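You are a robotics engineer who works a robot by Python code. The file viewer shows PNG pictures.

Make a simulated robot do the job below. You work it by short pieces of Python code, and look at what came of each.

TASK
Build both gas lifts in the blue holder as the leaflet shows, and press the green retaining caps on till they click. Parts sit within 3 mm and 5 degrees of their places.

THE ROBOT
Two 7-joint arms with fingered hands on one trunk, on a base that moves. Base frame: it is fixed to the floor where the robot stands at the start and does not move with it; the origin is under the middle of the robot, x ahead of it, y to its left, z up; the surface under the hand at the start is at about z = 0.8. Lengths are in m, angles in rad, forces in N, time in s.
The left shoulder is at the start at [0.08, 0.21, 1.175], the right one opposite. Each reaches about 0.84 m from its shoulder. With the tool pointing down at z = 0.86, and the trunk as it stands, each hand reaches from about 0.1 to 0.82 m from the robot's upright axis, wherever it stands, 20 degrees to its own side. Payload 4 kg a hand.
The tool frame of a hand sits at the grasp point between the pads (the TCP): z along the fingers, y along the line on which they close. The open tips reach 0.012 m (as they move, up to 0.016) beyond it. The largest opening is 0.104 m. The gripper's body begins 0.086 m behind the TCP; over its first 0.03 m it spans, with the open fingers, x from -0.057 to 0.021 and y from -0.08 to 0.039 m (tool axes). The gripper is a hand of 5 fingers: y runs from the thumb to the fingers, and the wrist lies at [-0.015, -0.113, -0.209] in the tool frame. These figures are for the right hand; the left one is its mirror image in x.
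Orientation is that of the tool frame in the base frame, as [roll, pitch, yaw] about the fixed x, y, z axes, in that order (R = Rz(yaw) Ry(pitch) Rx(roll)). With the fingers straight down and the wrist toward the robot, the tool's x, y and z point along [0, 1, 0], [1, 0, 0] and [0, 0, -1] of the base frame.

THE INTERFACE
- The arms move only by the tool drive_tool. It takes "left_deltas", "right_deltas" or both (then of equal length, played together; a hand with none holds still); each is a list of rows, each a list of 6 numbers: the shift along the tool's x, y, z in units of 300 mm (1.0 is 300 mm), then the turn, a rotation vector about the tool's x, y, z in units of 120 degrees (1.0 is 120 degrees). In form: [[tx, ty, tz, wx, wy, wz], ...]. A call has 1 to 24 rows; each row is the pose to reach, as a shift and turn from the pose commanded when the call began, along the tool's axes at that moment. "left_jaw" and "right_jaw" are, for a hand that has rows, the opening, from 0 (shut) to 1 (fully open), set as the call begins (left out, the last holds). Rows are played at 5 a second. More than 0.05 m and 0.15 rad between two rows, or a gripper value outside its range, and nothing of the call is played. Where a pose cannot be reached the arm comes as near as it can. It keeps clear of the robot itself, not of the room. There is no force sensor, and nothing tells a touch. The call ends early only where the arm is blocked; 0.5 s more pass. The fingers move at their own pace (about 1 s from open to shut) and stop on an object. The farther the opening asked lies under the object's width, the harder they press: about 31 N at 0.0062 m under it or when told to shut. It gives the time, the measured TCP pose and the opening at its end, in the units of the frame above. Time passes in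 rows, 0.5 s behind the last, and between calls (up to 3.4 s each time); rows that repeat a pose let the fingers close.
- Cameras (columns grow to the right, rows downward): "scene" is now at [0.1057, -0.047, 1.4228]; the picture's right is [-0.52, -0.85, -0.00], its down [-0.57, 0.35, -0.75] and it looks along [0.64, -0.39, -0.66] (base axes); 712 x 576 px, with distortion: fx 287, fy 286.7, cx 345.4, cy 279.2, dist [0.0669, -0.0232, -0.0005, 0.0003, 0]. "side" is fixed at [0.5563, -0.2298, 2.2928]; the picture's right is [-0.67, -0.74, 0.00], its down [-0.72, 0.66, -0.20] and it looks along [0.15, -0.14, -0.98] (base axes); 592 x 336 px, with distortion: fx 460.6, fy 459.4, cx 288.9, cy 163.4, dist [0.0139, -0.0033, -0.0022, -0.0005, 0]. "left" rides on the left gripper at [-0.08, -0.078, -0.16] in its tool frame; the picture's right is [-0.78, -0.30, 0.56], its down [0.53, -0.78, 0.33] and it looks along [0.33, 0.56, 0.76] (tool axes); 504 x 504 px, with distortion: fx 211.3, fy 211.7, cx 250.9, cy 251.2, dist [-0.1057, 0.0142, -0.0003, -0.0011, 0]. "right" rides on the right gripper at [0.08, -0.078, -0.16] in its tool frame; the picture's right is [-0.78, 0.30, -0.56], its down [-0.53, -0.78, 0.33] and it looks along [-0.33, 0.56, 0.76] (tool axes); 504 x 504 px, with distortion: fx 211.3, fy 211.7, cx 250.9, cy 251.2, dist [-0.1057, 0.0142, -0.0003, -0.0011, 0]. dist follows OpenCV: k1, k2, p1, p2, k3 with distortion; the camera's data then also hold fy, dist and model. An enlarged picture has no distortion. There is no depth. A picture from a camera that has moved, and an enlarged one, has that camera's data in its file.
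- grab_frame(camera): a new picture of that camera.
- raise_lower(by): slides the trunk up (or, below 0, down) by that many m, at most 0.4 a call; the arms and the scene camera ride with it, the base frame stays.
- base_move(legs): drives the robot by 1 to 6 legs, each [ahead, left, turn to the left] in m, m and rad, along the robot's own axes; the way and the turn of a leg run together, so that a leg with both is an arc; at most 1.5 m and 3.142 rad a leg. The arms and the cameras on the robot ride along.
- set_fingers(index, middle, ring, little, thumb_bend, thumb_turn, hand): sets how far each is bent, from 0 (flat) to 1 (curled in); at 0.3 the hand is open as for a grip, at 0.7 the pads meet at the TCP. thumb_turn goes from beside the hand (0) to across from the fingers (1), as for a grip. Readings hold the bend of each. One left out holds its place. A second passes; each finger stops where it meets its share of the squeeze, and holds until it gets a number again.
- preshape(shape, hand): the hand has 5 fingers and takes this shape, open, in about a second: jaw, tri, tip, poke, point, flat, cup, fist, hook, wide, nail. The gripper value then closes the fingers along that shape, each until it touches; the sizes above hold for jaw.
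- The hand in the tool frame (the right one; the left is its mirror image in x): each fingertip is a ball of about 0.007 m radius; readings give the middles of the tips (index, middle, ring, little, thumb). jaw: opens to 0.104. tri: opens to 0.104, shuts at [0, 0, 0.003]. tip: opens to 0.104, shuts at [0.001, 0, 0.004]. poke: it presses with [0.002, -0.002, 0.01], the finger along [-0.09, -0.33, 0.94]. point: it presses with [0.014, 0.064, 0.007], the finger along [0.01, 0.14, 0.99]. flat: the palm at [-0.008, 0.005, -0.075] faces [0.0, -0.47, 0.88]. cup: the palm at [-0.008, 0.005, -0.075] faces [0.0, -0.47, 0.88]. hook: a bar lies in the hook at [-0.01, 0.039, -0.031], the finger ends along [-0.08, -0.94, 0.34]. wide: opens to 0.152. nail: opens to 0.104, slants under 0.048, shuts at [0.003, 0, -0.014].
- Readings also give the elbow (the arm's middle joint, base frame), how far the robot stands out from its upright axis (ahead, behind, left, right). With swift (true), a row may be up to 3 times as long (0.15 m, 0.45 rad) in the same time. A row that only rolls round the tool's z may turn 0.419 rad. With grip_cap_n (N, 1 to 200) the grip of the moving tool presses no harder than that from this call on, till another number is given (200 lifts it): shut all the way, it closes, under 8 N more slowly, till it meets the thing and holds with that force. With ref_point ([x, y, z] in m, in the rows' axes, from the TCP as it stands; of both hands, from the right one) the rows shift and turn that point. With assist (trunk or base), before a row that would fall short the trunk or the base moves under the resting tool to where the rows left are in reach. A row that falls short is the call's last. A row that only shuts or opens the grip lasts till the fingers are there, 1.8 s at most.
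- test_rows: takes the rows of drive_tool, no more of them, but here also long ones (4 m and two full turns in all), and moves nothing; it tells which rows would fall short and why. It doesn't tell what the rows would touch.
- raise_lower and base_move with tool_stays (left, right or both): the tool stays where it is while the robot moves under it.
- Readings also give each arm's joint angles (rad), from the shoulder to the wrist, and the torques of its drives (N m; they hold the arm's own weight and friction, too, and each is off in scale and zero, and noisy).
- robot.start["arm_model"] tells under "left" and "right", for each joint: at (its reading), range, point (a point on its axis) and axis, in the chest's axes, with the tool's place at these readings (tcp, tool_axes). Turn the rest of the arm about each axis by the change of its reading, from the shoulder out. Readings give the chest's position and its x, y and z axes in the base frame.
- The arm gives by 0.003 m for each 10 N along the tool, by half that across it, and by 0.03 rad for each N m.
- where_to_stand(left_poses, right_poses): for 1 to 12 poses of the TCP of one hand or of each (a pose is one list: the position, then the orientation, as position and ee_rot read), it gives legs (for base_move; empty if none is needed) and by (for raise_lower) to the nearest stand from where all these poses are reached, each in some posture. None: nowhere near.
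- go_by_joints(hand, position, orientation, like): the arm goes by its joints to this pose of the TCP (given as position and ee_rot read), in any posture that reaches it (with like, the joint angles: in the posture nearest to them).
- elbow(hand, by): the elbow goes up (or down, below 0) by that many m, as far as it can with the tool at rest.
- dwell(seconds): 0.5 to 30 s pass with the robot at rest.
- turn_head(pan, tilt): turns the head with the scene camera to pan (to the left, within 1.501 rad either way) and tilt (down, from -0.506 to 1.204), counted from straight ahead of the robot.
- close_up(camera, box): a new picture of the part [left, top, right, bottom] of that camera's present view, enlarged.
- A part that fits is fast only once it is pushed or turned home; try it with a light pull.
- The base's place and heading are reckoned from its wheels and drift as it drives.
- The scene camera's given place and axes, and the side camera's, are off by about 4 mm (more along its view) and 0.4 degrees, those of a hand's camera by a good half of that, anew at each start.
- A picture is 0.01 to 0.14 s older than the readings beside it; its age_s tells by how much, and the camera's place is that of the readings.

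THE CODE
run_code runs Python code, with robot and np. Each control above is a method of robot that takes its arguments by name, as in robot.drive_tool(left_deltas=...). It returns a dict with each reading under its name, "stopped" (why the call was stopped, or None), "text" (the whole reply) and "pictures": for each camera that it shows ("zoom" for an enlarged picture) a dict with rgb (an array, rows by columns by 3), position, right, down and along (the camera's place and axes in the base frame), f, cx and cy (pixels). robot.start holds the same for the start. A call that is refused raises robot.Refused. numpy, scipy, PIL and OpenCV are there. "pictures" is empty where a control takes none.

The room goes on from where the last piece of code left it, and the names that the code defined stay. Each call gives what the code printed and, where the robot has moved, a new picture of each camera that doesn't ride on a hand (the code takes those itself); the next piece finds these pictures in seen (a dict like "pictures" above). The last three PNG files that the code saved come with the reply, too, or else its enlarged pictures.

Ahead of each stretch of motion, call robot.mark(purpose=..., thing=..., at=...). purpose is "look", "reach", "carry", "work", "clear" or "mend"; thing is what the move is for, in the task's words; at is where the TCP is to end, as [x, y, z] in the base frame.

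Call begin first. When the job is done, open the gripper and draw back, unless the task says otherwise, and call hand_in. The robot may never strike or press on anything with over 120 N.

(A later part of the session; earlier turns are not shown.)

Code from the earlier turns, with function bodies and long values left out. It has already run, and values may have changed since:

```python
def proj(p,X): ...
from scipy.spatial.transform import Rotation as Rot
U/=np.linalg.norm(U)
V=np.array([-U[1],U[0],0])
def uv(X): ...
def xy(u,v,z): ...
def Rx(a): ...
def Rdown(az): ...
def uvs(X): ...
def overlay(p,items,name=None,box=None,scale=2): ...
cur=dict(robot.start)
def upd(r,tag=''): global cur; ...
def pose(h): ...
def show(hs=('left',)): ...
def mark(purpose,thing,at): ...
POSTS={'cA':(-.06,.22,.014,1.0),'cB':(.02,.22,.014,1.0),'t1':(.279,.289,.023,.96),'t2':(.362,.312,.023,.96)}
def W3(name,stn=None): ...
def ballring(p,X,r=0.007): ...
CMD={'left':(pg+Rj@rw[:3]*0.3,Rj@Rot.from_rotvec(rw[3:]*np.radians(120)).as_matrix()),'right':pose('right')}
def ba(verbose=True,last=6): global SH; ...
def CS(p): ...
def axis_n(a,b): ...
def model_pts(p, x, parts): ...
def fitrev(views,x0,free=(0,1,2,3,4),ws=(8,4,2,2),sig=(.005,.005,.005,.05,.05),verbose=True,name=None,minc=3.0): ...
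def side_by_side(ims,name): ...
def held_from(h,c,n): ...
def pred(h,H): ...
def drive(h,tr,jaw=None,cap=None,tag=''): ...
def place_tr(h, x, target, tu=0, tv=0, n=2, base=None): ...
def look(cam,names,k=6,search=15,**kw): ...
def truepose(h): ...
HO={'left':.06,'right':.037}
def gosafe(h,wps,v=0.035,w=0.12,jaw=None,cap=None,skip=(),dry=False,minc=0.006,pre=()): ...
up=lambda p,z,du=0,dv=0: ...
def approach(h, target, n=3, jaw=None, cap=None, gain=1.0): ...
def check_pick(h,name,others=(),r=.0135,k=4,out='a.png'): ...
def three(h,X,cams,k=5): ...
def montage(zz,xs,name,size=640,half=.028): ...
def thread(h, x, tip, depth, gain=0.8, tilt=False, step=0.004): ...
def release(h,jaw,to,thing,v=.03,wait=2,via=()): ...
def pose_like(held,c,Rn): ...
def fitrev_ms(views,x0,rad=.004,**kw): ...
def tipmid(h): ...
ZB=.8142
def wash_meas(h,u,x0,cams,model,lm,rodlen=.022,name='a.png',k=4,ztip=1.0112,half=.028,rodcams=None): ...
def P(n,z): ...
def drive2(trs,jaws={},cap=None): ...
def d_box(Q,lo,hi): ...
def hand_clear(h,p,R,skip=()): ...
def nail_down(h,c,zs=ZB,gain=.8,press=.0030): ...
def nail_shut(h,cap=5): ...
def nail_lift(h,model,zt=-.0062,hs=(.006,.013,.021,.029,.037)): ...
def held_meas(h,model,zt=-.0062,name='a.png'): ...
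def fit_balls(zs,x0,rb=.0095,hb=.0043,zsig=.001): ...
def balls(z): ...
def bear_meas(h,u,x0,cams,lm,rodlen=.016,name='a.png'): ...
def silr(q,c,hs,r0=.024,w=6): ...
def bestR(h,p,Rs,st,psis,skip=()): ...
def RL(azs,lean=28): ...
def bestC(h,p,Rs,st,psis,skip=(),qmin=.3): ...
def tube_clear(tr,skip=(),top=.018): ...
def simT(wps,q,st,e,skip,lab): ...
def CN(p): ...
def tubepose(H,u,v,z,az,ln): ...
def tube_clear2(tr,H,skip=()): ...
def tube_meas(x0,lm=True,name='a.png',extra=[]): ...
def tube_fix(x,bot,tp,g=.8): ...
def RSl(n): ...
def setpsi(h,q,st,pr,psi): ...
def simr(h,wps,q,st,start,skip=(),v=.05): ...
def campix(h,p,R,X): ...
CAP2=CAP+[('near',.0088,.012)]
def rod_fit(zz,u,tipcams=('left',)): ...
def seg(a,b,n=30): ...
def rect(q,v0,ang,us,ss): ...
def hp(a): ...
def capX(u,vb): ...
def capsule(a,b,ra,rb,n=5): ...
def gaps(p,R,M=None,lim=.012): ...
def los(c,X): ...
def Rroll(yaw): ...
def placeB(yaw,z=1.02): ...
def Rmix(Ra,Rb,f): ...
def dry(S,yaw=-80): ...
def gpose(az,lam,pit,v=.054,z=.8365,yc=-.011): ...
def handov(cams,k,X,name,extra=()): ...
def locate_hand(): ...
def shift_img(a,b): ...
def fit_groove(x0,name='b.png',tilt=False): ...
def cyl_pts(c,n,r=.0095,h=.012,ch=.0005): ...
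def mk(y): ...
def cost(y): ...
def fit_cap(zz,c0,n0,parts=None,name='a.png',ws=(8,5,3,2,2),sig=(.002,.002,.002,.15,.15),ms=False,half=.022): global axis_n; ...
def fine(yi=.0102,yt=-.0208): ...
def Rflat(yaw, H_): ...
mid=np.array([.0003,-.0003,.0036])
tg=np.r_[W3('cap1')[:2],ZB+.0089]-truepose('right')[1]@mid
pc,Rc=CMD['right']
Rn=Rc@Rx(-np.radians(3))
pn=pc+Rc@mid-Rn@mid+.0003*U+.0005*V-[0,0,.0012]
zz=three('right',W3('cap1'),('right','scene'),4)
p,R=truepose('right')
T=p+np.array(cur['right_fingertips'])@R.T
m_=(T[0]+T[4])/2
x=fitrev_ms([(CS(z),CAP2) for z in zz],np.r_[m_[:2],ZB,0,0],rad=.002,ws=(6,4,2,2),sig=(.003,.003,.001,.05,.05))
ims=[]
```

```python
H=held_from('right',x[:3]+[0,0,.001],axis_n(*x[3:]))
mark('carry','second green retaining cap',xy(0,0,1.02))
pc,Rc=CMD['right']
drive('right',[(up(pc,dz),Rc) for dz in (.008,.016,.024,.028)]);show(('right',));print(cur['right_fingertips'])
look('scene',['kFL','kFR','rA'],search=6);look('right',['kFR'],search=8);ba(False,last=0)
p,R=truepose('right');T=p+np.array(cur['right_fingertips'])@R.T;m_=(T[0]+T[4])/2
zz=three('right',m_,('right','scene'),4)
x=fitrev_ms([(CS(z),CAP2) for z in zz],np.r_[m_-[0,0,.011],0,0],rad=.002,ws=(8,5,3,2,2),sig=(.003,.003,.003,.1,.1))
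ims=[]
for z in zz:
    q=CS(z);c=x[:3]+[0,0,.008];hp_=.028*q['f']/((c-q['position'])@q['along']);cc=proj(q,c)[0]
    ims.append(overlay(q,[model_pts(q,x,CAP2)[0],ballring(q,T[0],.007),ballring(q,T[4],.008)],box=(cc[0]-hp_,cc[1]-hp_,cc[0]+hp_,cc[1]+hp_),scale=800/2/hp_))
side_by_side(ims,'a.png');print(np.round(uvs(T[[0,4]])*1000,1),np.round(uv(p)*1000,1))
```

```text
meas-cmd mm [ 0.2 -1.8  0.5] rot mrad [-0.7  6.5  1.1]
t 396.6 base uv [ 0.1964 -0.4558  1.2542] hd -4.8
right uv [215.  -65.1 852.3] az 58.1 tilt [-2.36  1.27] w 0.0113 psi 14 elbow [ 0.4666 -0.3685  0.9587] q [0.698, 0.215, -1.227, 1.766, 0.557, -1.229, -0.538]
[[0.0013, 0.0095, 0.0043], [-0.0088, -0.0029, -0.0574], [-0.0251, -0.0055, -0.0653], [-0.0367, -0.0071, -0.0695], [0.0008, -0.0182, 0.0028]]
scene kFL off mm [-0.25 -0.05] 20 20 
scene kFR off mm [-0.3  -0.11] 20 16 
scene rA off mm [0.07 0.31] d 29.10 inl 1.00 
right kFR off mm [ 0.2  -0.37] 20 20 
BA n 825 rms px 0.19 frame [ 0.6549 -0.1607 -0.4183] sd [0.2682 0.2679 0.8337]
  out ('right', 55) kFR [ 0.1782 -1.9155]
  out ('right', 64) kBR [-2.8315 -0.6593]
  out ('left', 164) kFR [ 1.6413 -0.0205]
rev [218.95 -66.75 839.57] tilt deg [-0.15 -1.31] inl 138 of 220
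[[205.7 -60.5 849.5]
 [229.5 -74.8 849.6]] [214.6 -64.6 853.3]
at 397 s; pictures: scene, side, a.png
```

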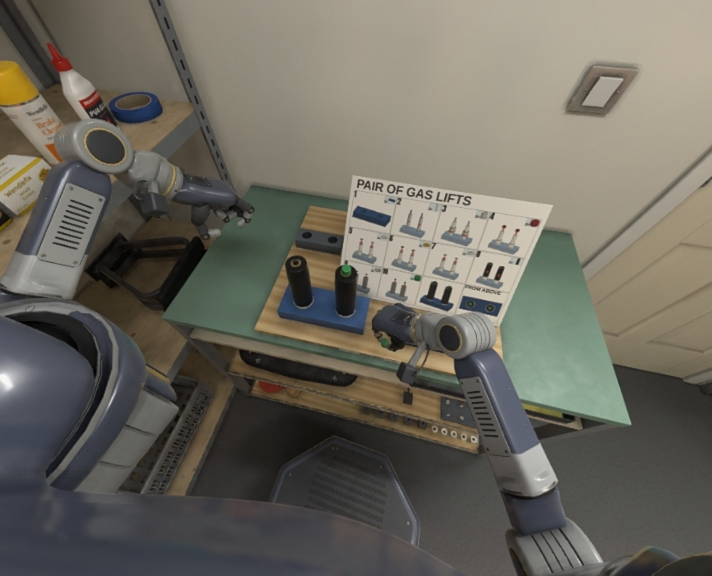

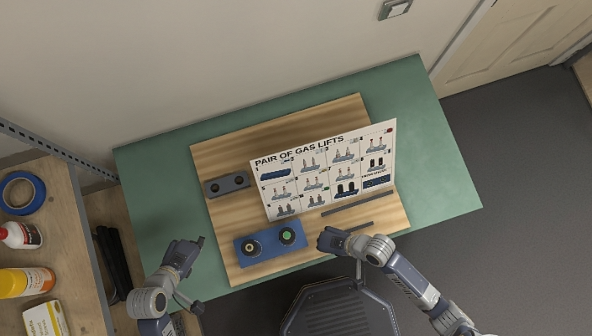

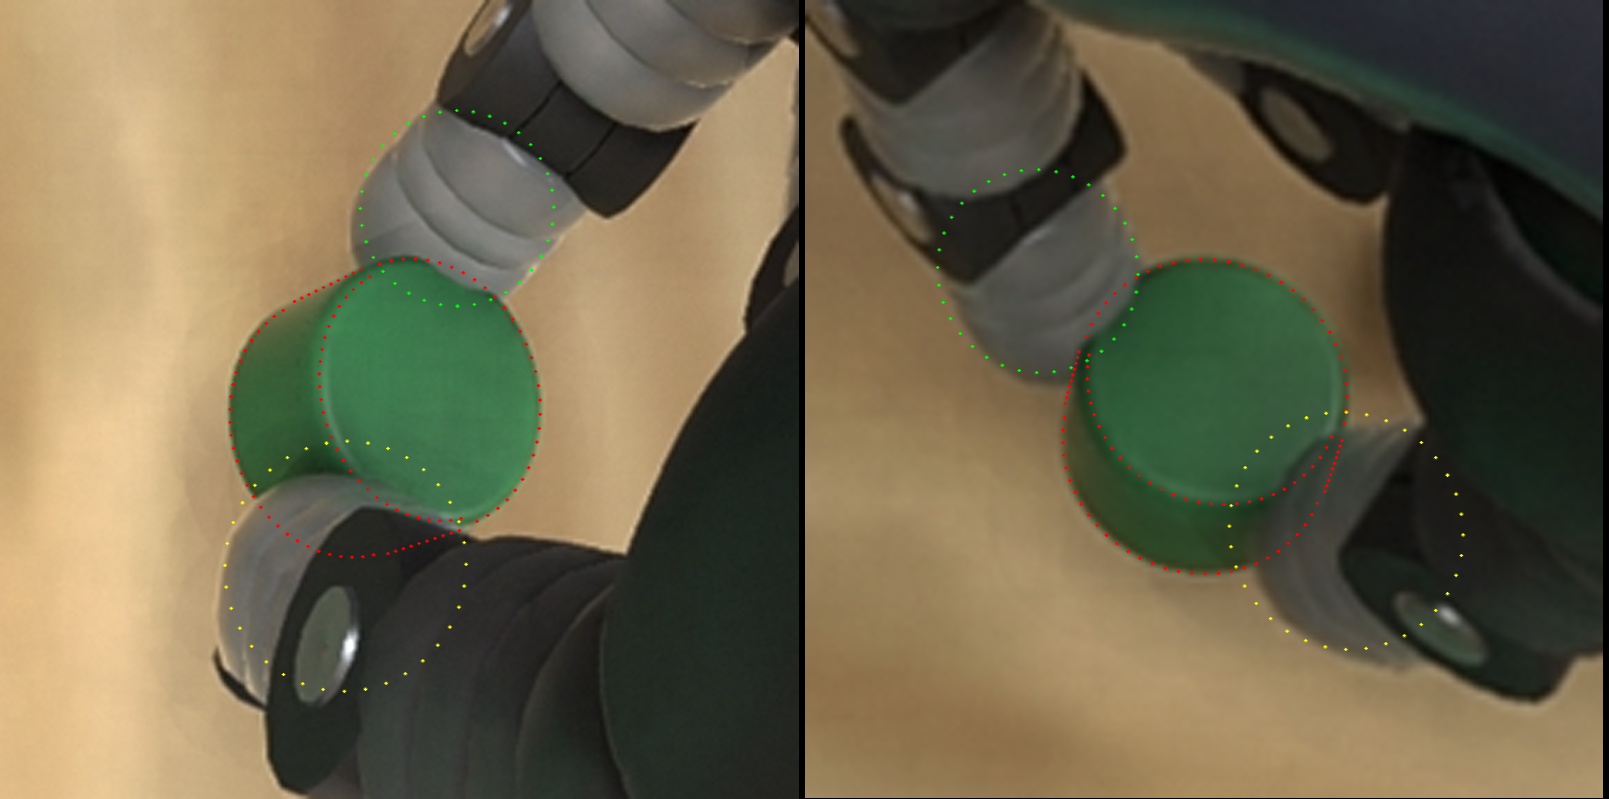

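```python
H=held_from('right',x[:3],axis_n(*x[3:]));HO['right']=.014;POSTS['B']=(.11,0,.025,1.016)
pA,RA=pose_like(H,xy(-.0003,0,1.0112+.010),Rdown(52)@Rx(-np.radians(3)));Rc=CMD['right'][1]
wp=[(xy(.203,-.072,.94),Rmix(Rc,RA,.2)),(xy(.125,-.062,1.045),Rmix(Rc,RA,.6)),(xy(.035,-.017,1.054),RA),(pA,RA)]
mark('carry','second green retaining cap',pA)
gosafe('right',wp,v=.035)
LM8={'left':['kFL','kBL'],'right':['kFL','kFR'],'scene':['kFL','kFR','rA']}
x,_,zz=wash_meas('right',0,pred('right',H),('right','left','scene'),CAP2,LM8,rodlen=.009)
xr,xw=rod_fit(zz,0);print(cur['right_fingertips'])
```

```text
rows 13 err 0.0000 lim 0.43 psi 44 q [-0.34  1.09 -0.89  1.28  0.68 -1.33  0.29] {'B': 0.029, 'A': 0.021, 'body': 0.066}
      hand {'B': 29, 'A': 21}
  meas-cmd mm [-1.7 -1.8  0.5] rot mrad [-4.   3.7  4.3]
t 399.6 base uv [ 0.1964 -0.4559  1.2538] hd -4.8
right uv [  -5.7    0.5 1034.4] az 52.2 tilt [-2.2   0.11] w 0.0113 psi 43 elbow [ 0.358  -0.1419  1.1046] q [-0.349, 1.094, -0.881, 1.285, 0.677, -1.339, 0.29]
left kFL off mm [ 1.07 -1.41] 20 20 
left kBL off mm [ 1.24 -1.47] 20 20 
right kFL off mm [-0.24  1.1 ] 16 20 
right kFR off mm [-0.31  1.08] 20 20 
scene kFL off mm [-0.21 -0.05] 20 20 
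scene kFR off mm [ 0.32 -0.04] 20 20 
scene rA off mm [-0.09  0.58] d 29.16 inl 0.61 
BA n 832 rms px 0.19 frame [ 0.6548 -0.1607 -0.4184] sd [0.2655 0.2637 0.8301]
  out ('right', 55) kFR [ 0.1824 -1.9162]
  out ('right', 64) kBR [-2.8276 -0.6558]
  out ('left', 164) kFR [ 1.6464 -0.0237]
rev [  -1.78   -1.83 1022.24] tilt deg [-0.61 -0.11] inl 145 of 330
rev [  -0.68   -1.06 1011.2 ] tilt deg [0. 0.] inl 63 of 264
rev [  -0.31   -0.29 1011.2 ] tilt deg [0. 0.] inl 46 of 132
rev [ -0.25  -0.15 998.68] tilt deg [0. 0.] inl 189 of 450
[[0.0013, 0.0095, 0.0043], [-0.0089, -0.0025, -0.0579], [-0.0267, -0.0047, -0.0664], [-0.0365, -0.0056, -0.0696], [0.0008, -0.0182, 0.0028]]
at 400 s; pictures: scene, side, a.png
```

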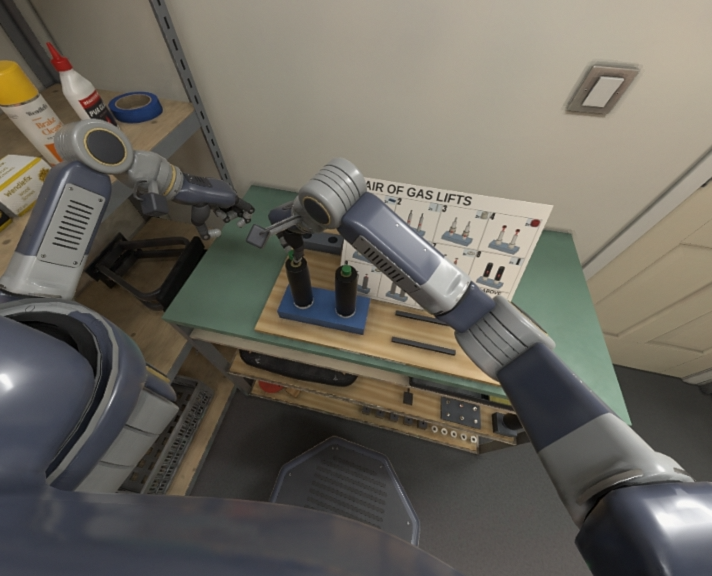

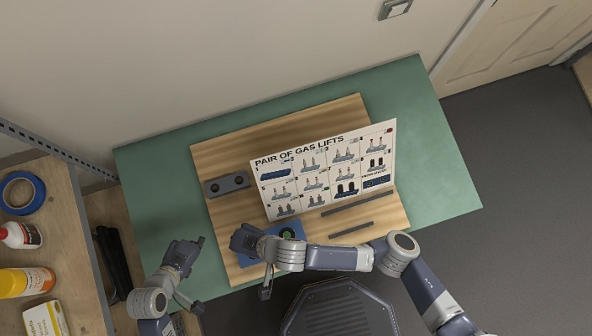

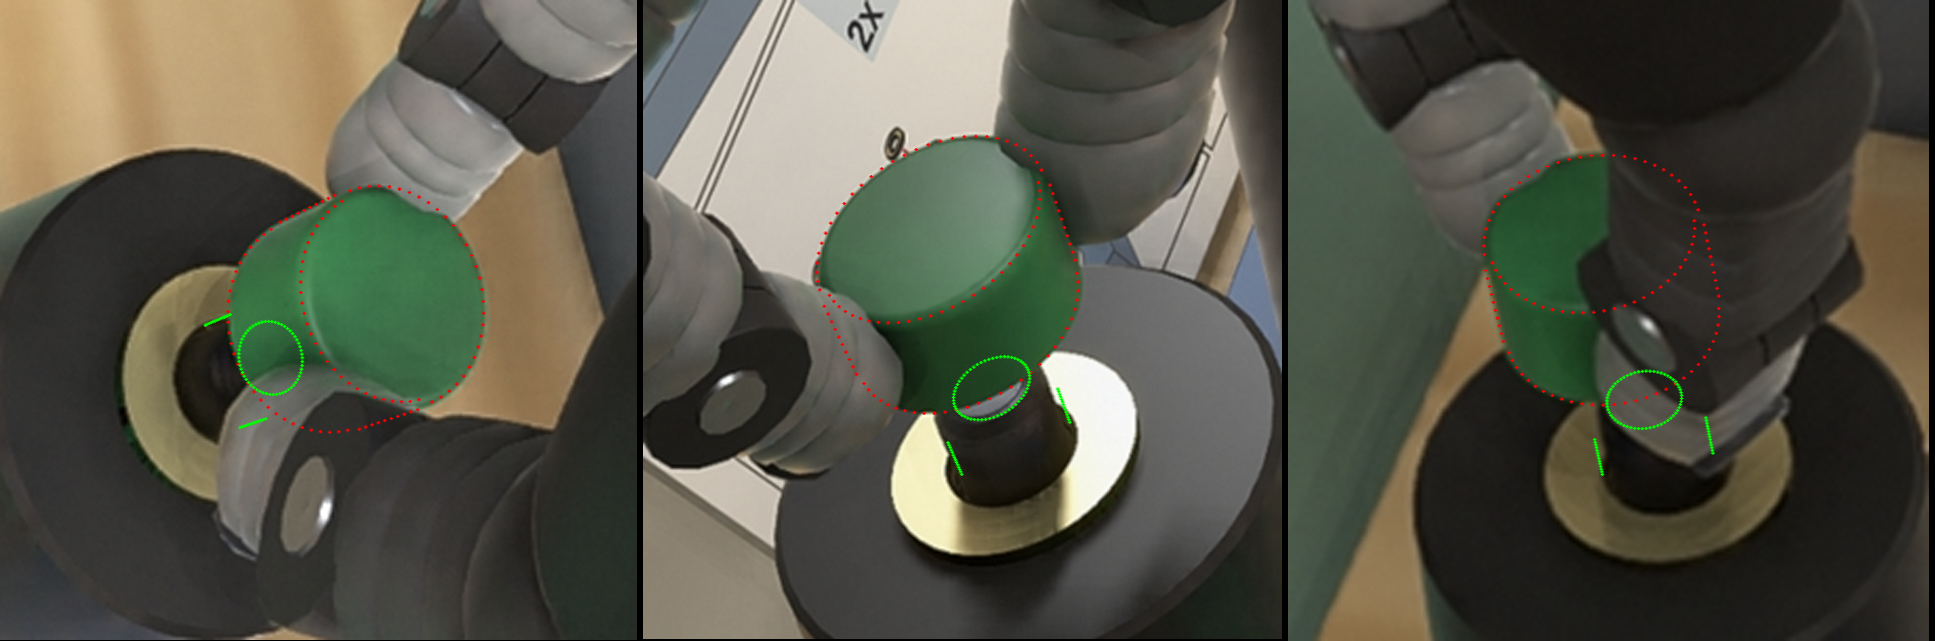

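```python
H=held_from('right',x[:3],axis_n(*x[3:]));xrA=xr.copy()
tgt=np.r_[x[:2]+(xr[:2]-x[:2])*.7,xr[2]+.003]
drive('right',place_tr('right',x,tgt,0,0,2));show(('right',))
x,_,zz=wash_meas('right',0,pred('right',H),('right','left','scene'),CAP2,LM8,rodlen=.009)
xr2,xw=rod_fit(zz,0,tipcams=())
```

```text
meas-cmd mm [-1.1 -0.3  0.5] rot mrad [-4.2  6.1  7.2]
t 400.4 base uv [ 0.1964 -0.4559  1.2538] hd -4.8
right uv [  -4.     3.2 1026.4] az 52.3 tilt [-2.74 -0.13] w 0.0113 psi 43 elbow [ 0.3615 -0.1435  1.1005] q [-0.339, 1.072, -0.881, 1.285, 0.674, -1.314, 0.278]
left kFL off mm [ 0.96 -1.38] 20 20 
left kBL off mm [ 1.1  -1.47] 20 20 
right kFL off mm [0.04 1.66] 14 20 
right kFR off mm [-0.21  1.82] 20 20 
scene kFL off mm [-0.3   0.01] 20 20 
scene kFR off mm [0.27 0.01] 20 19 
scene rA off mm [ 0.62 -0.42] d 26.81 inl 0.37 REJ
BA n 838 rms px 0.19 frame [ 0.6548 -0.1607 -0.4184] sd [0.2633 0.2601 0.8278]
  out ('right', 55) kFR [ 0.1901 -1.9211]
  out ('right', 64) kBR [-2.8236 -0.6493]
  out ('left', 164) kFR [ 1.6459 -0.0263]
rev [  -0.15    0.41 1013.74] tilt deg [-0.23  0.36] inl 129 of 330
rev [  -0.72   -1.59 1011.2 ] tilt deg [0. 0.] inl 43 of 264
rev [  -1.07   -0.82 1011.2 ] tilt deg [0. 0.] inl 17 of 72
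rev [ -0.35  -0.2  998.71] tilt deg [0. 0.] inl 145 of 450
at 400 s; pictures: scene, side, a.png
```

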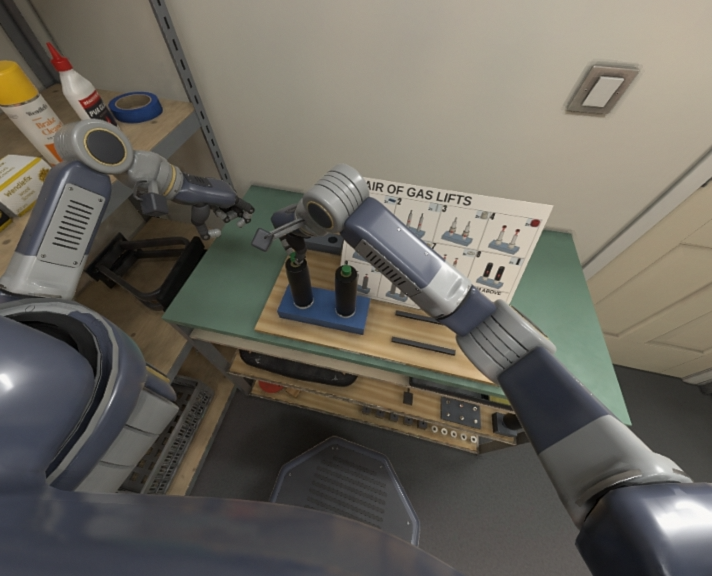

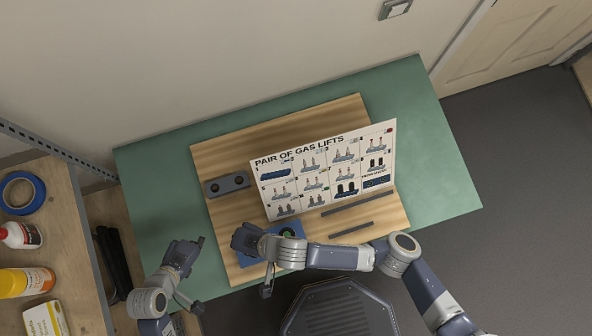

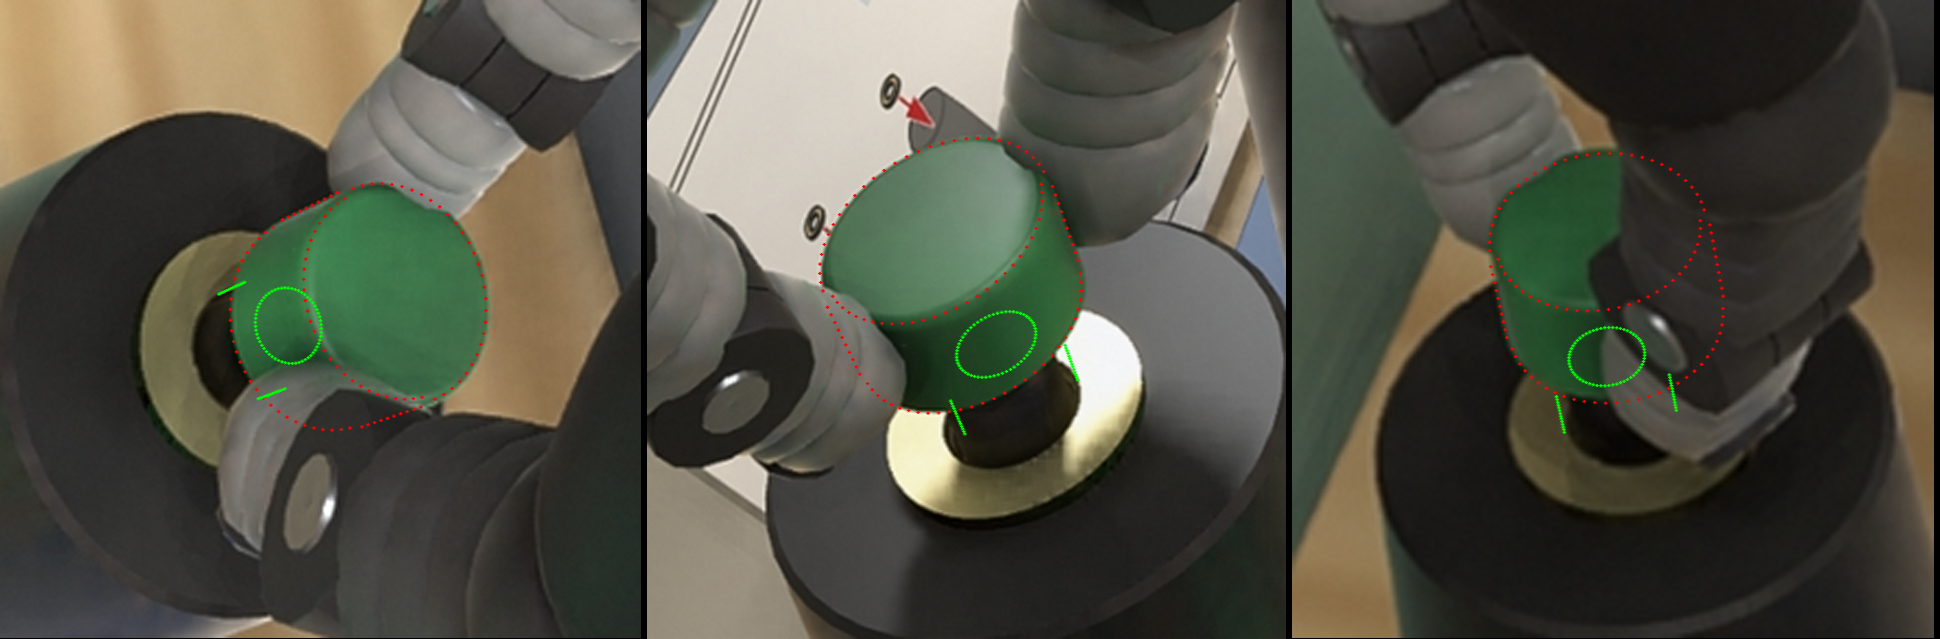

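```python
H=held_from('right',x[:3],axis_n(*x[3:]))
thread('right',x,xrA[:3],.0072,gain=.7,step=.003);print(cur['right_fingertips'])
print('pred',np.round(uv(pred('right',H)[:3])*1000,1))
x,_,zz=wash_meas('right',0,pred('right',H),('right','left','scene'),CAP2,LM8,rodlen=.009)
montage(zz,[(x,CAP2)],'a.png')
```

```text
meas-cmd mm [-0.8  0.1 -0.5] rot mrad [-4.2  6.1  7.2]
t 401.8 base uv [ 0.1964 -0.4559  1.2538] hd -4.8
right uv [  -3.8    3.1 1015.6] az 52.3 tilt [-2.74 -0.13] w 0.0113 psi 42 elbow [ 0.3625 -0.1434  1.0955] q [-0.335, 1.049, -0.89, 1.285, 0.66, -1.295, 0.278]
[[0.0013, 0.0095, 0.0043], [-0.0089, -0.0025, -0.0579], [-0.0267, -0.0047, -0.0664], [-0.0365, -0.0056, -0.0696], [0.0008, -0.0182, 0.0028]]
pred [   0.     0.3 1002.9]
left kFL off mm [ 1.04 -1.01] 20 20 
left kBL off mm [ 1.19 -1.41] 20 20 
right kFL off mm [-0.23  0.22] 19 18 
right kFR off mm [-0.55  0.23] 20 20 
scene kFL off mm [-0.21 -0.03] 20 20 
scene kFR off mm [ 0.31 -0.02] 20 19 
scene rA off mm [-5.73  1.41] d 28.04 inl 0.24 REJ
BA n 844 rms px 0.19 frame [ 0.6548 -0.1608 -0.4184] sd [0.2614 0.2569 0.8257]
  out ('right', 55) kFR [ 0.194  -1.9218]
  out ('right', 64) kBR [-2.8208 -0.6465]
  out ('left', 164) kFR [ 1.6491 -0.028 ]
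rev [  -0.63   -0.56 1003.52] tilt deg [ 2.42 -2.68] inl 108 of 330
rev [   1.78    2.86 1011.2 ] tilt deg [0. 0.] inl 23 of 264
at 402 s; pictures: scene, side, a.png
```

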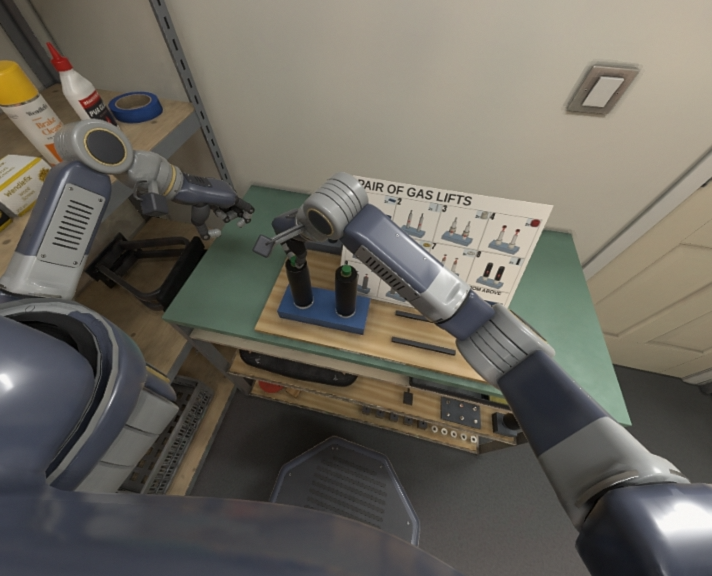

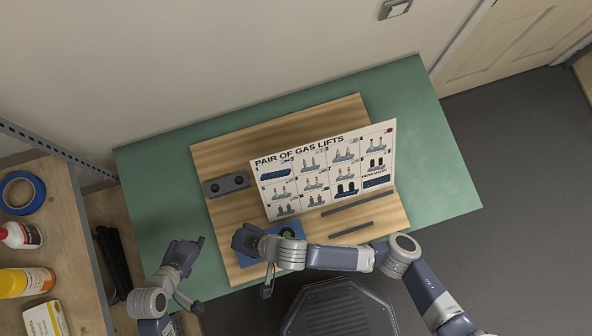

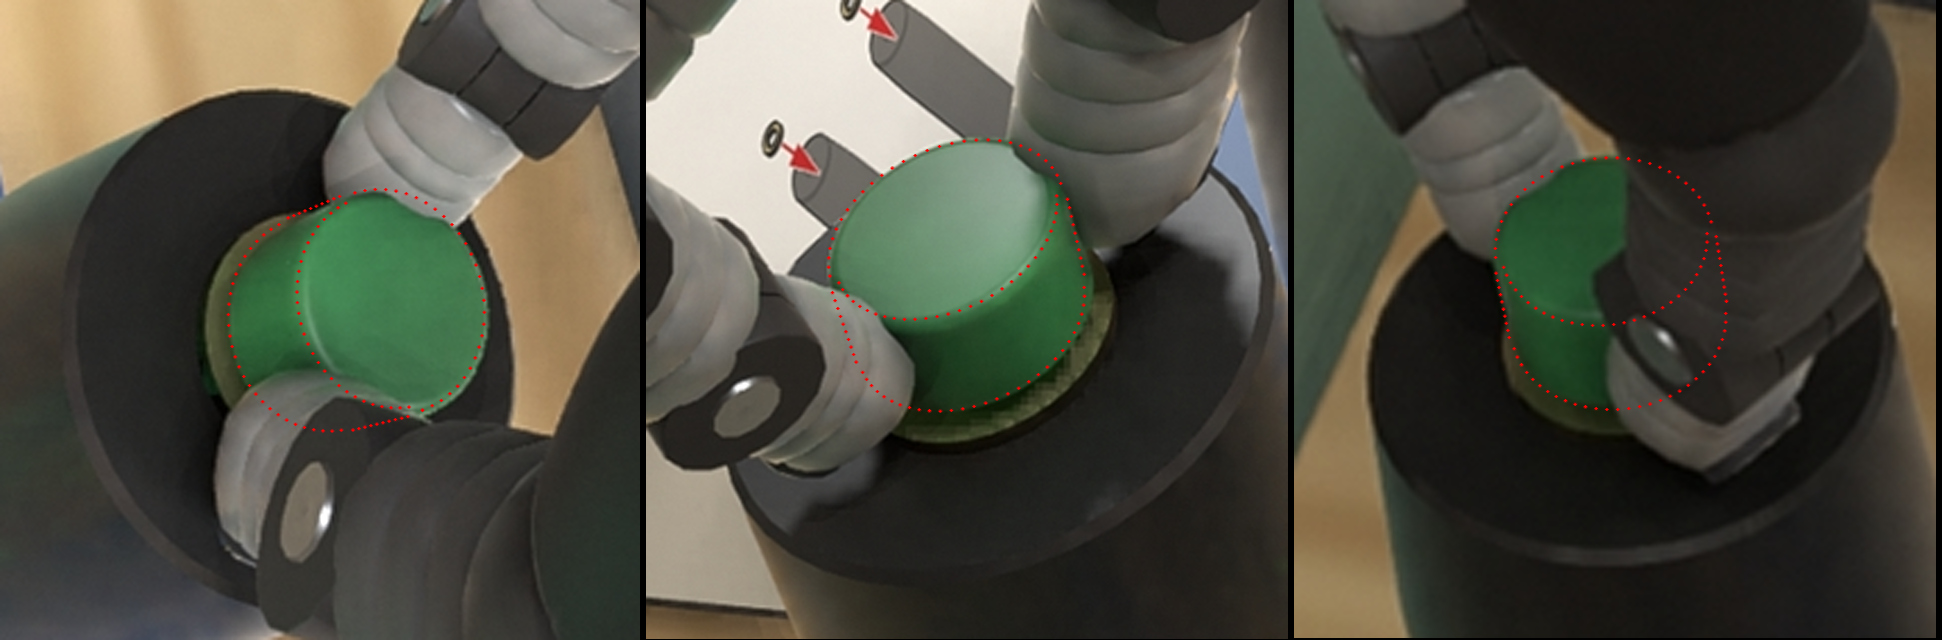

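```python
fd=np.array([-.09,-.33,.94]);fd/=np.linalg.norm(fd);fp=np.array([.002,-.002,.01])
def Rpoke(az):
    R=Rdown(az);n=R@fd;ax_=np.cross(n,[0,0,-1.]);return Rot.from_rotvec(ax_/np.linalg.norm(ax_)*np.arccos(-n[2])).as_matrix()@R
RP=Rpoke(54);p0,R0=CMD['right'];pP=xy(-.0003,-.0003,1.0153+.024)-RP@fp;print(np.round(uv(pP)*1000,1))
release('right',.038/.104,(pP,RP),'second green retaining cap',wait=3,via=[(up(p0,.018),R0)])
mark('work','second green retaining cap',pP-[0,0,.028])
upd(robot.preshape(shape='poke',hand='right'));print(cur['right_fingertips'],cur['right_bend']);show(('right',))
def cap_meas(u,z0=1.003,cams=('right','left','scene'),name='a.png',lm=None):
    for c_,n_ in (lm or LM9).items():look(c_,n_,search=8)
    ba(False,last=0)
    zz=three('right',xy(u,0,1.008),cams,4)
    xw=fitrev([(CS(z),[('near',.011,.002),('near',.011,0)]) for z in zz],np.r_[xy(u,0,.999),0,0],free=(0,1,2),ws=(8,5,3,2),sig=(.003,.003,.001,.1,.1))
    x=fitrev_ms([(CS(z),CAP2) for z in zz],np.r_[xw[:2],z0,0,0],rad=.001,ws=(8,5,3,2,2),sig=(.003,.003,.003,.03,.03))
    print('gap cap-washer mm',round((x[2]-xw[2]-.002)*1000,2));montage(zz,[(x,CAP2),(xw,[('near',.011,.002),('near',.011,0)])],name);return x,xw,zz
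LM9={'left':['kFL','kBL'],'right':['kFL','kFR'],'scene':['kFL','kFR']}
xA_loose,xwA,zzA0=cap_meas(0)
p,R=truepose('right');T=p+np.array(cur['right_fingertips'])@R.T;print('tips',np.round(uvs(T)*1000,1))
T=handov(('left','right','scene'),4,xy(0,0,1.035),'b.png')
```

```text
[   2.5    1.3 1049.2]
rows 8 err 0.0000 lim 0.68 psi 36 q [-0.19  0.88 -0.87  1.52  0.61 -1.08  0.24] {'B': 0.053, 'A': 0.004}
  meas-cmd mm [-0.  -1.6  0.4] rot mrad [-2.1  3.4 -2.9]
t 404.9 base uv [ 0.1964 -0.4558  1.2543] hd -4.8
right uv [   2.5   -0.3 1049.6] az 52.9 tilt [-18.12   6.87] w 0.0366 psi 37 elbow [ 0.4063 -0.1731  1.0556] q [-0.183, 0.887, -0.878, 1.536, 0.607, -1.089, 0.251]
[[0.0014, 0.0045, 0.0042], [-0.0095, -0.0028, -0.043], [-0.0249, -0.0075, -0.0488], [-0.0377, -0.0086, -0.0564], [0.0105, 0.0014, -0.0387]] [0.68, 0.9, 0.92, 0.92, 1.0, 0.94]
t 406.5 base uv [ 0.1964 -0.4558  1.2543] hd -4.8
right uv [   2.6   -0.3 1049.3] az 52.9 tilt [-18.05   6.88] w 0.0003 psi 37 elbow [ 0.4063 -0.1731  1.0556] q [-0.183, 0.887, -0.878, 1.536, 0.609, -1.091, 0.251]
left kFL off mm [ 0.98 -0.91] 20 20 
left kBL off mm [ 1.11 -1.3 ] 20 20 
right kFL off mm [-0.41  0.18] 20 20 
right kFR out of view
scene kFL off mm [-0.19 -0.1 ] 20 20 
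scene kFR off mm [ 0.38 -0.08] 20 16 
BA n 849 rms px 0.19 frame [ 0.6548 -0.1608 -0.4184] sd [0.2601 0.2544 0.8239]
  out ('right', 55) kFR [ 0.1965 -1.9185]
  out ('right', 64) kBR [-2.8183 -0.6445]
  out ('left', 164) kFR [ 1.6538 -0.0319]
rev [ -0.18  -0.37 998.94] tilt deg [0. 0.] inl 86 of 180
rev [  -0.39   -0.76 1003.28] tilt deg [ 1.1 -1.4] inl 134 of 330
gap cap-washer mm 2.33
tips [[  -3.     2.1 1048.2]
 [  23.6    1.1 1089.3]
 [  37.8   10.3 1091.9]
 [  48.4   19.1 1097.5]
 [   7.6  -12.2 1088.4]]
at 407 s; pictures: scene, side, a.png
```

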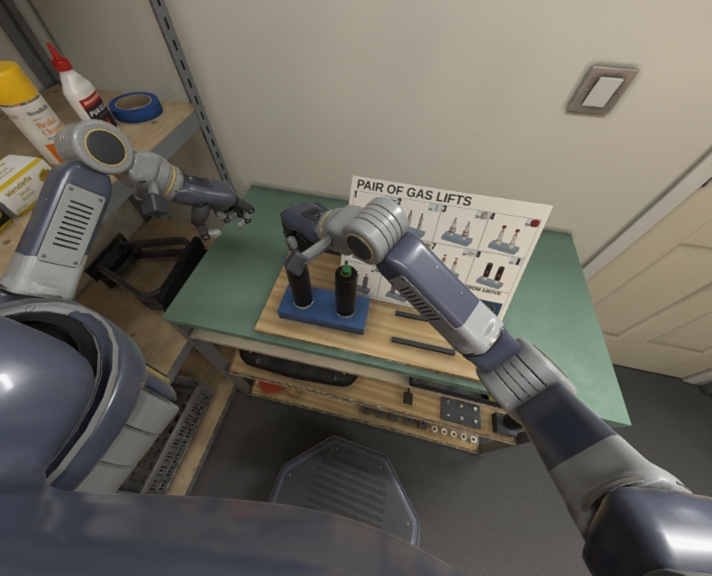

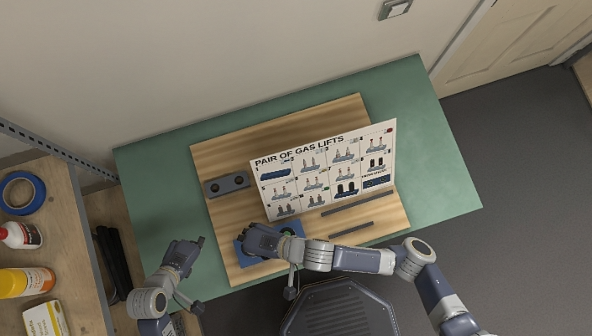

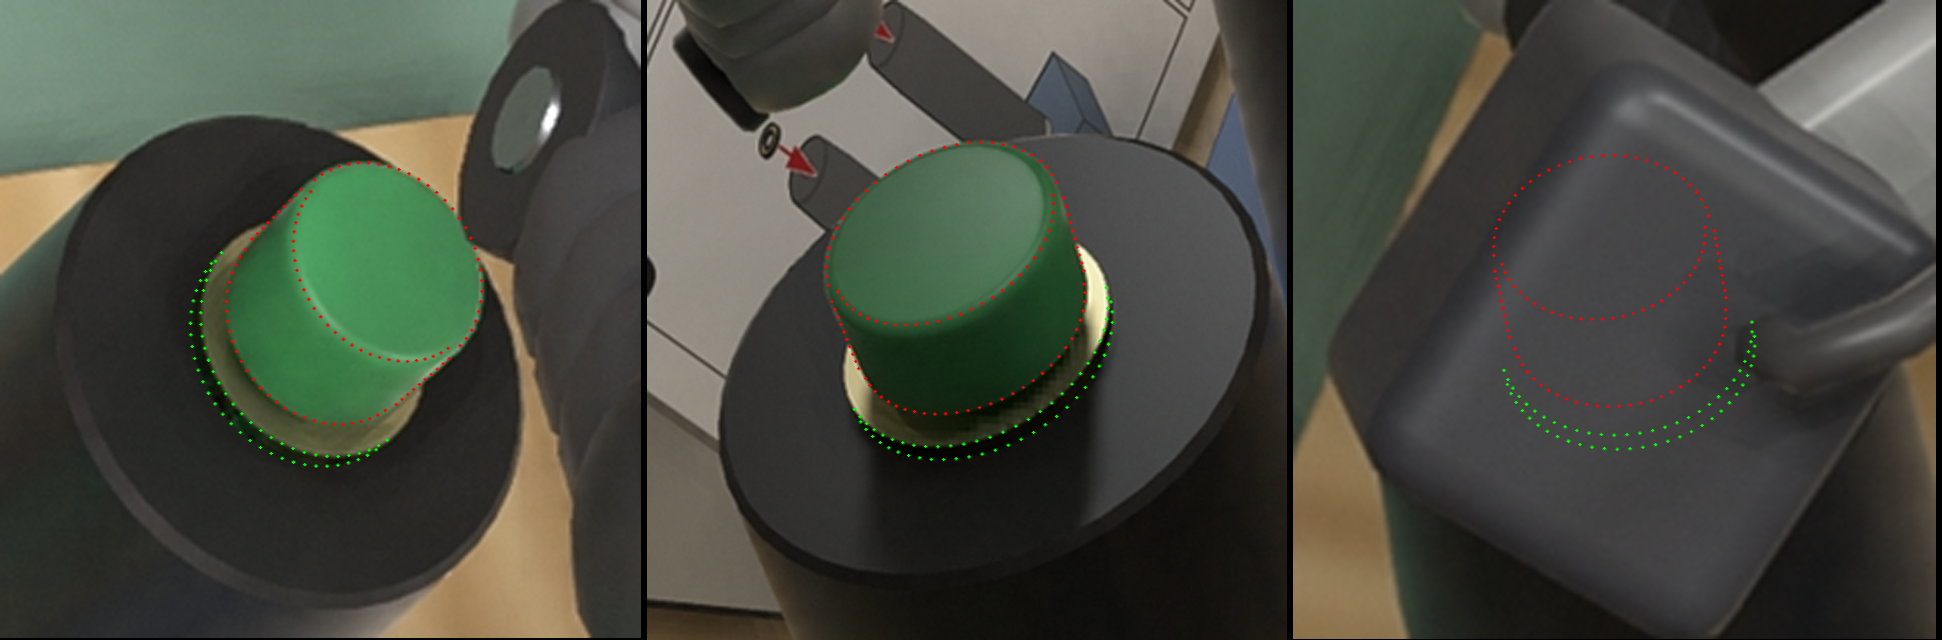

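```python
t=robot.test_rows(right_deltas=[[0,0,0,0,0,0]]);F=np.array(t['right fingertips at the last pose, as now bent (base frame)']);p_,R_=pose('right');print(np.round((F-p_)@R_*1000,1)[0])
T=handov(('left','right'),4,xy(0,0,1.035),'c.png',extra=[lambda q:model_pts(q,xA_loose,CAP2)[0]]);print(np.round(uvs(T[:1])*1000,1))
```

```text
[1.3 6.1 4.7]
[[  -3.     2.1 1048.2]]
at 407 s; pictures: scene, side, c.png
```

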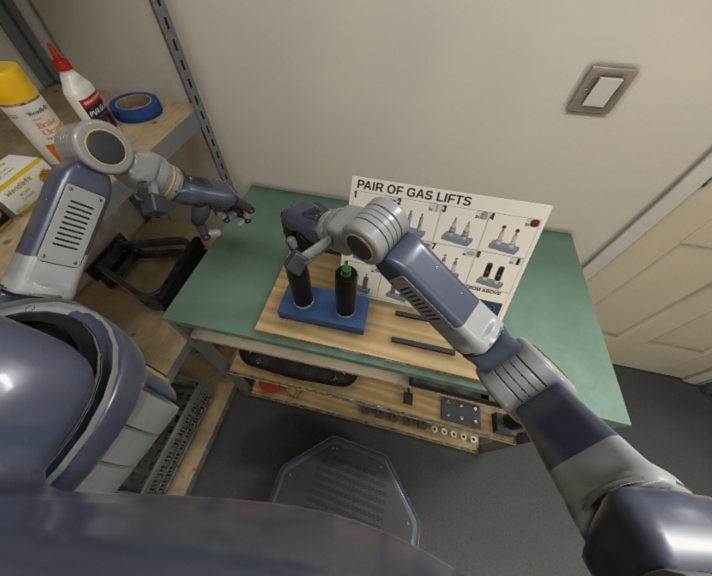

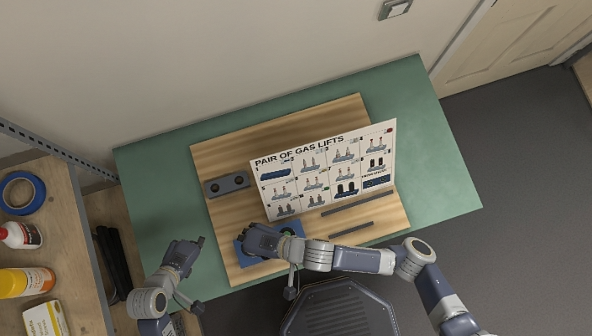

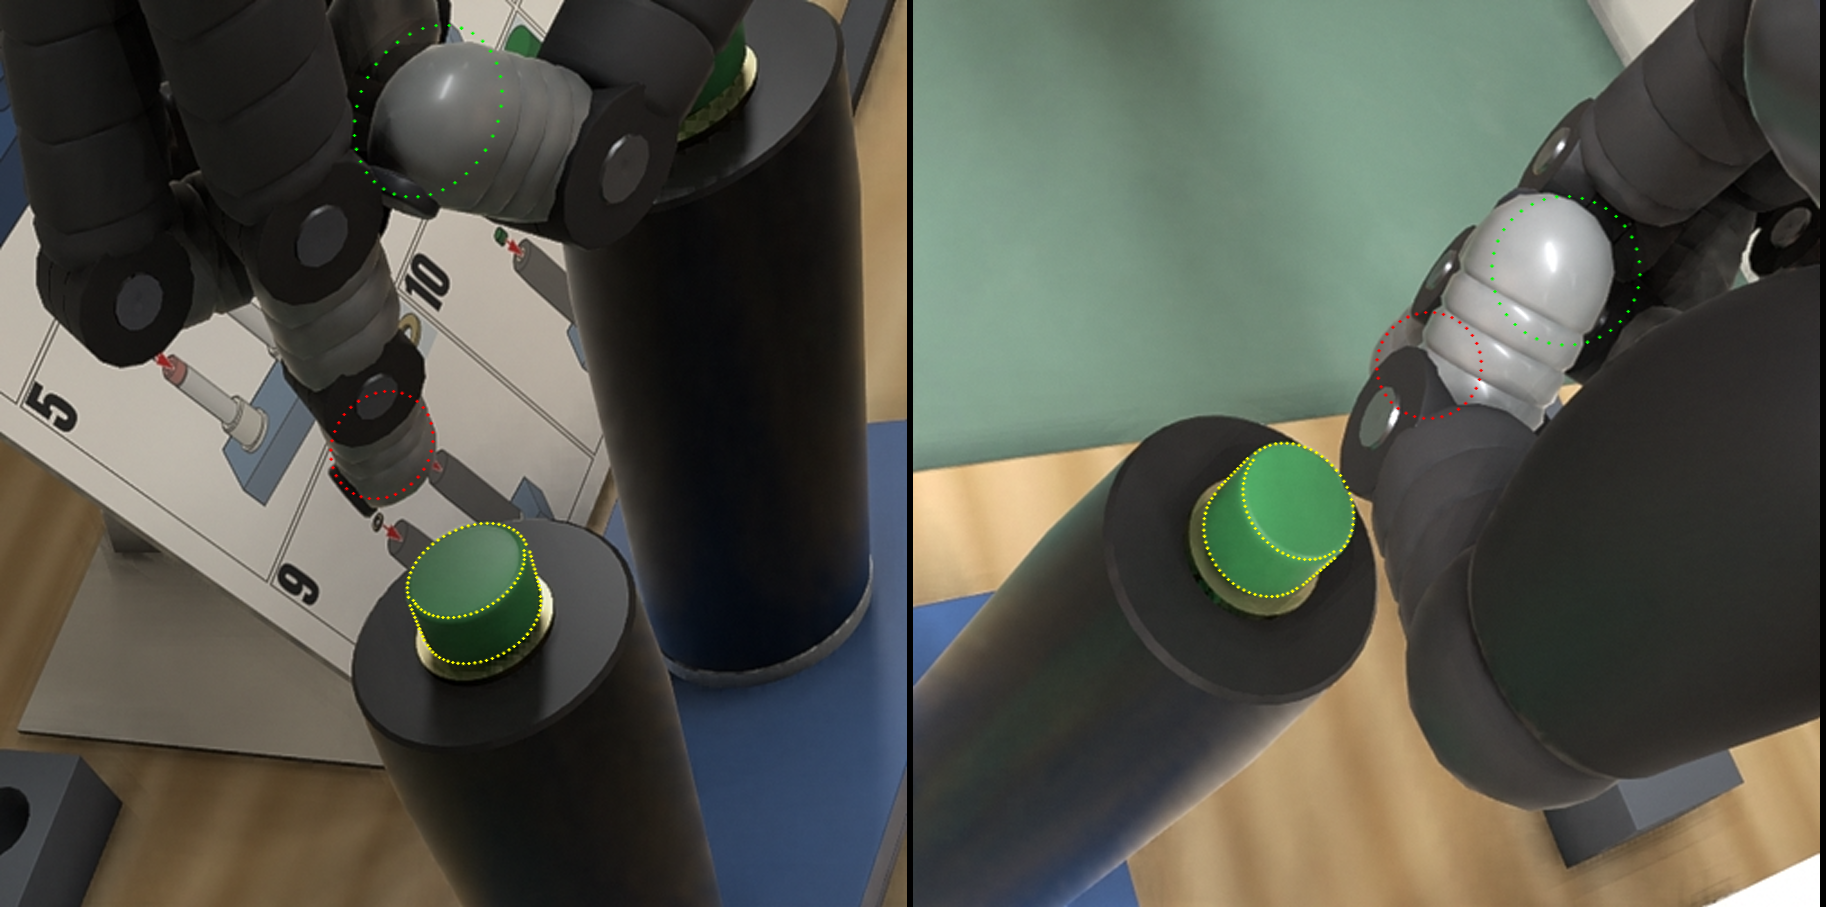

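```python
topA=xA_loose[:3]+.012*axis_n(*xA_loose[3:])
p,R=truepose('right');ball=np.array([.0018,.003,.004])
tg=topA+[0,0,.0085+.005]-.001*np.r_[R[:2,1],0]-R@ball
approach('right',tg,n=3,gain=.8,cap=200);print(cur['right_fingertips'][0],cur['right_bend'],cur['right_joint torques'])
for c_,n_ in LM9.items():look(c_,n_,search=8)
ba(False,last=0)
T=handov(('left','right'),5,xy(0,0,1.02),'c.png',extra=[lambda q:model_pts(q,xA_loose,CAP2)[0]]);print(np.round(uvs(T[:1])*1000,1),np.round(uv(topA)*1000,1))
```

```text
shift [  2.6  -2.5 -19.1]
  meas-cmd mm [-0.3 -1.3 -1.6] rot mrad [-3.5  3.7 -2.8]
t 407.6 base uv [ 0.1964 -0.4558  1.2543] hd -4.8
right uv [   4.3   -2.  1028.4] az 52.9 tilt [-18.05   6.88] w 0.0003 psi 36 elbow [ 0.412  -0.1782  1.0421] q [-0.169, 0.836, -0.894, 1.532, 0.586, -1.049, 0.23]
[0.0019, 0.0003, 0.0025] [0.71, 0.93, 0.95, 0.96, 1.0, 1.0] [1.65, 12.41, 2.81, 4.47, -0.47, 0.95, 0.03]
left kFL off mm [ 0.97 -1.21] 20 20 
left kBL off mm [ 1.07 -1.27] 20 20 
right kFL off mm [0.55 0.61] 20 20 
right kFR out of view
scene kFL off mm [-0.23 -0.01] 20 20 
scene kFR off mm [0.35 0.03] 20 17 
BA n 854 rms px 0.19 frame [ 0.6548 -0.1608 -0.4185] sd [0.2589 0.2521 0.8223]
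  out ('right', 55) kFR [ 0.1996 -1.9169]
  out ('right', 64) kBR [-2.8159 -0.6417]
  out ('left', 164) kFR [ 1.6572 -0.0369]
[[   2.9   -2.5 1029.4]] [  -0.2   -1.  1015.3]
at 408 s; pictures: scene, side, c.png
```

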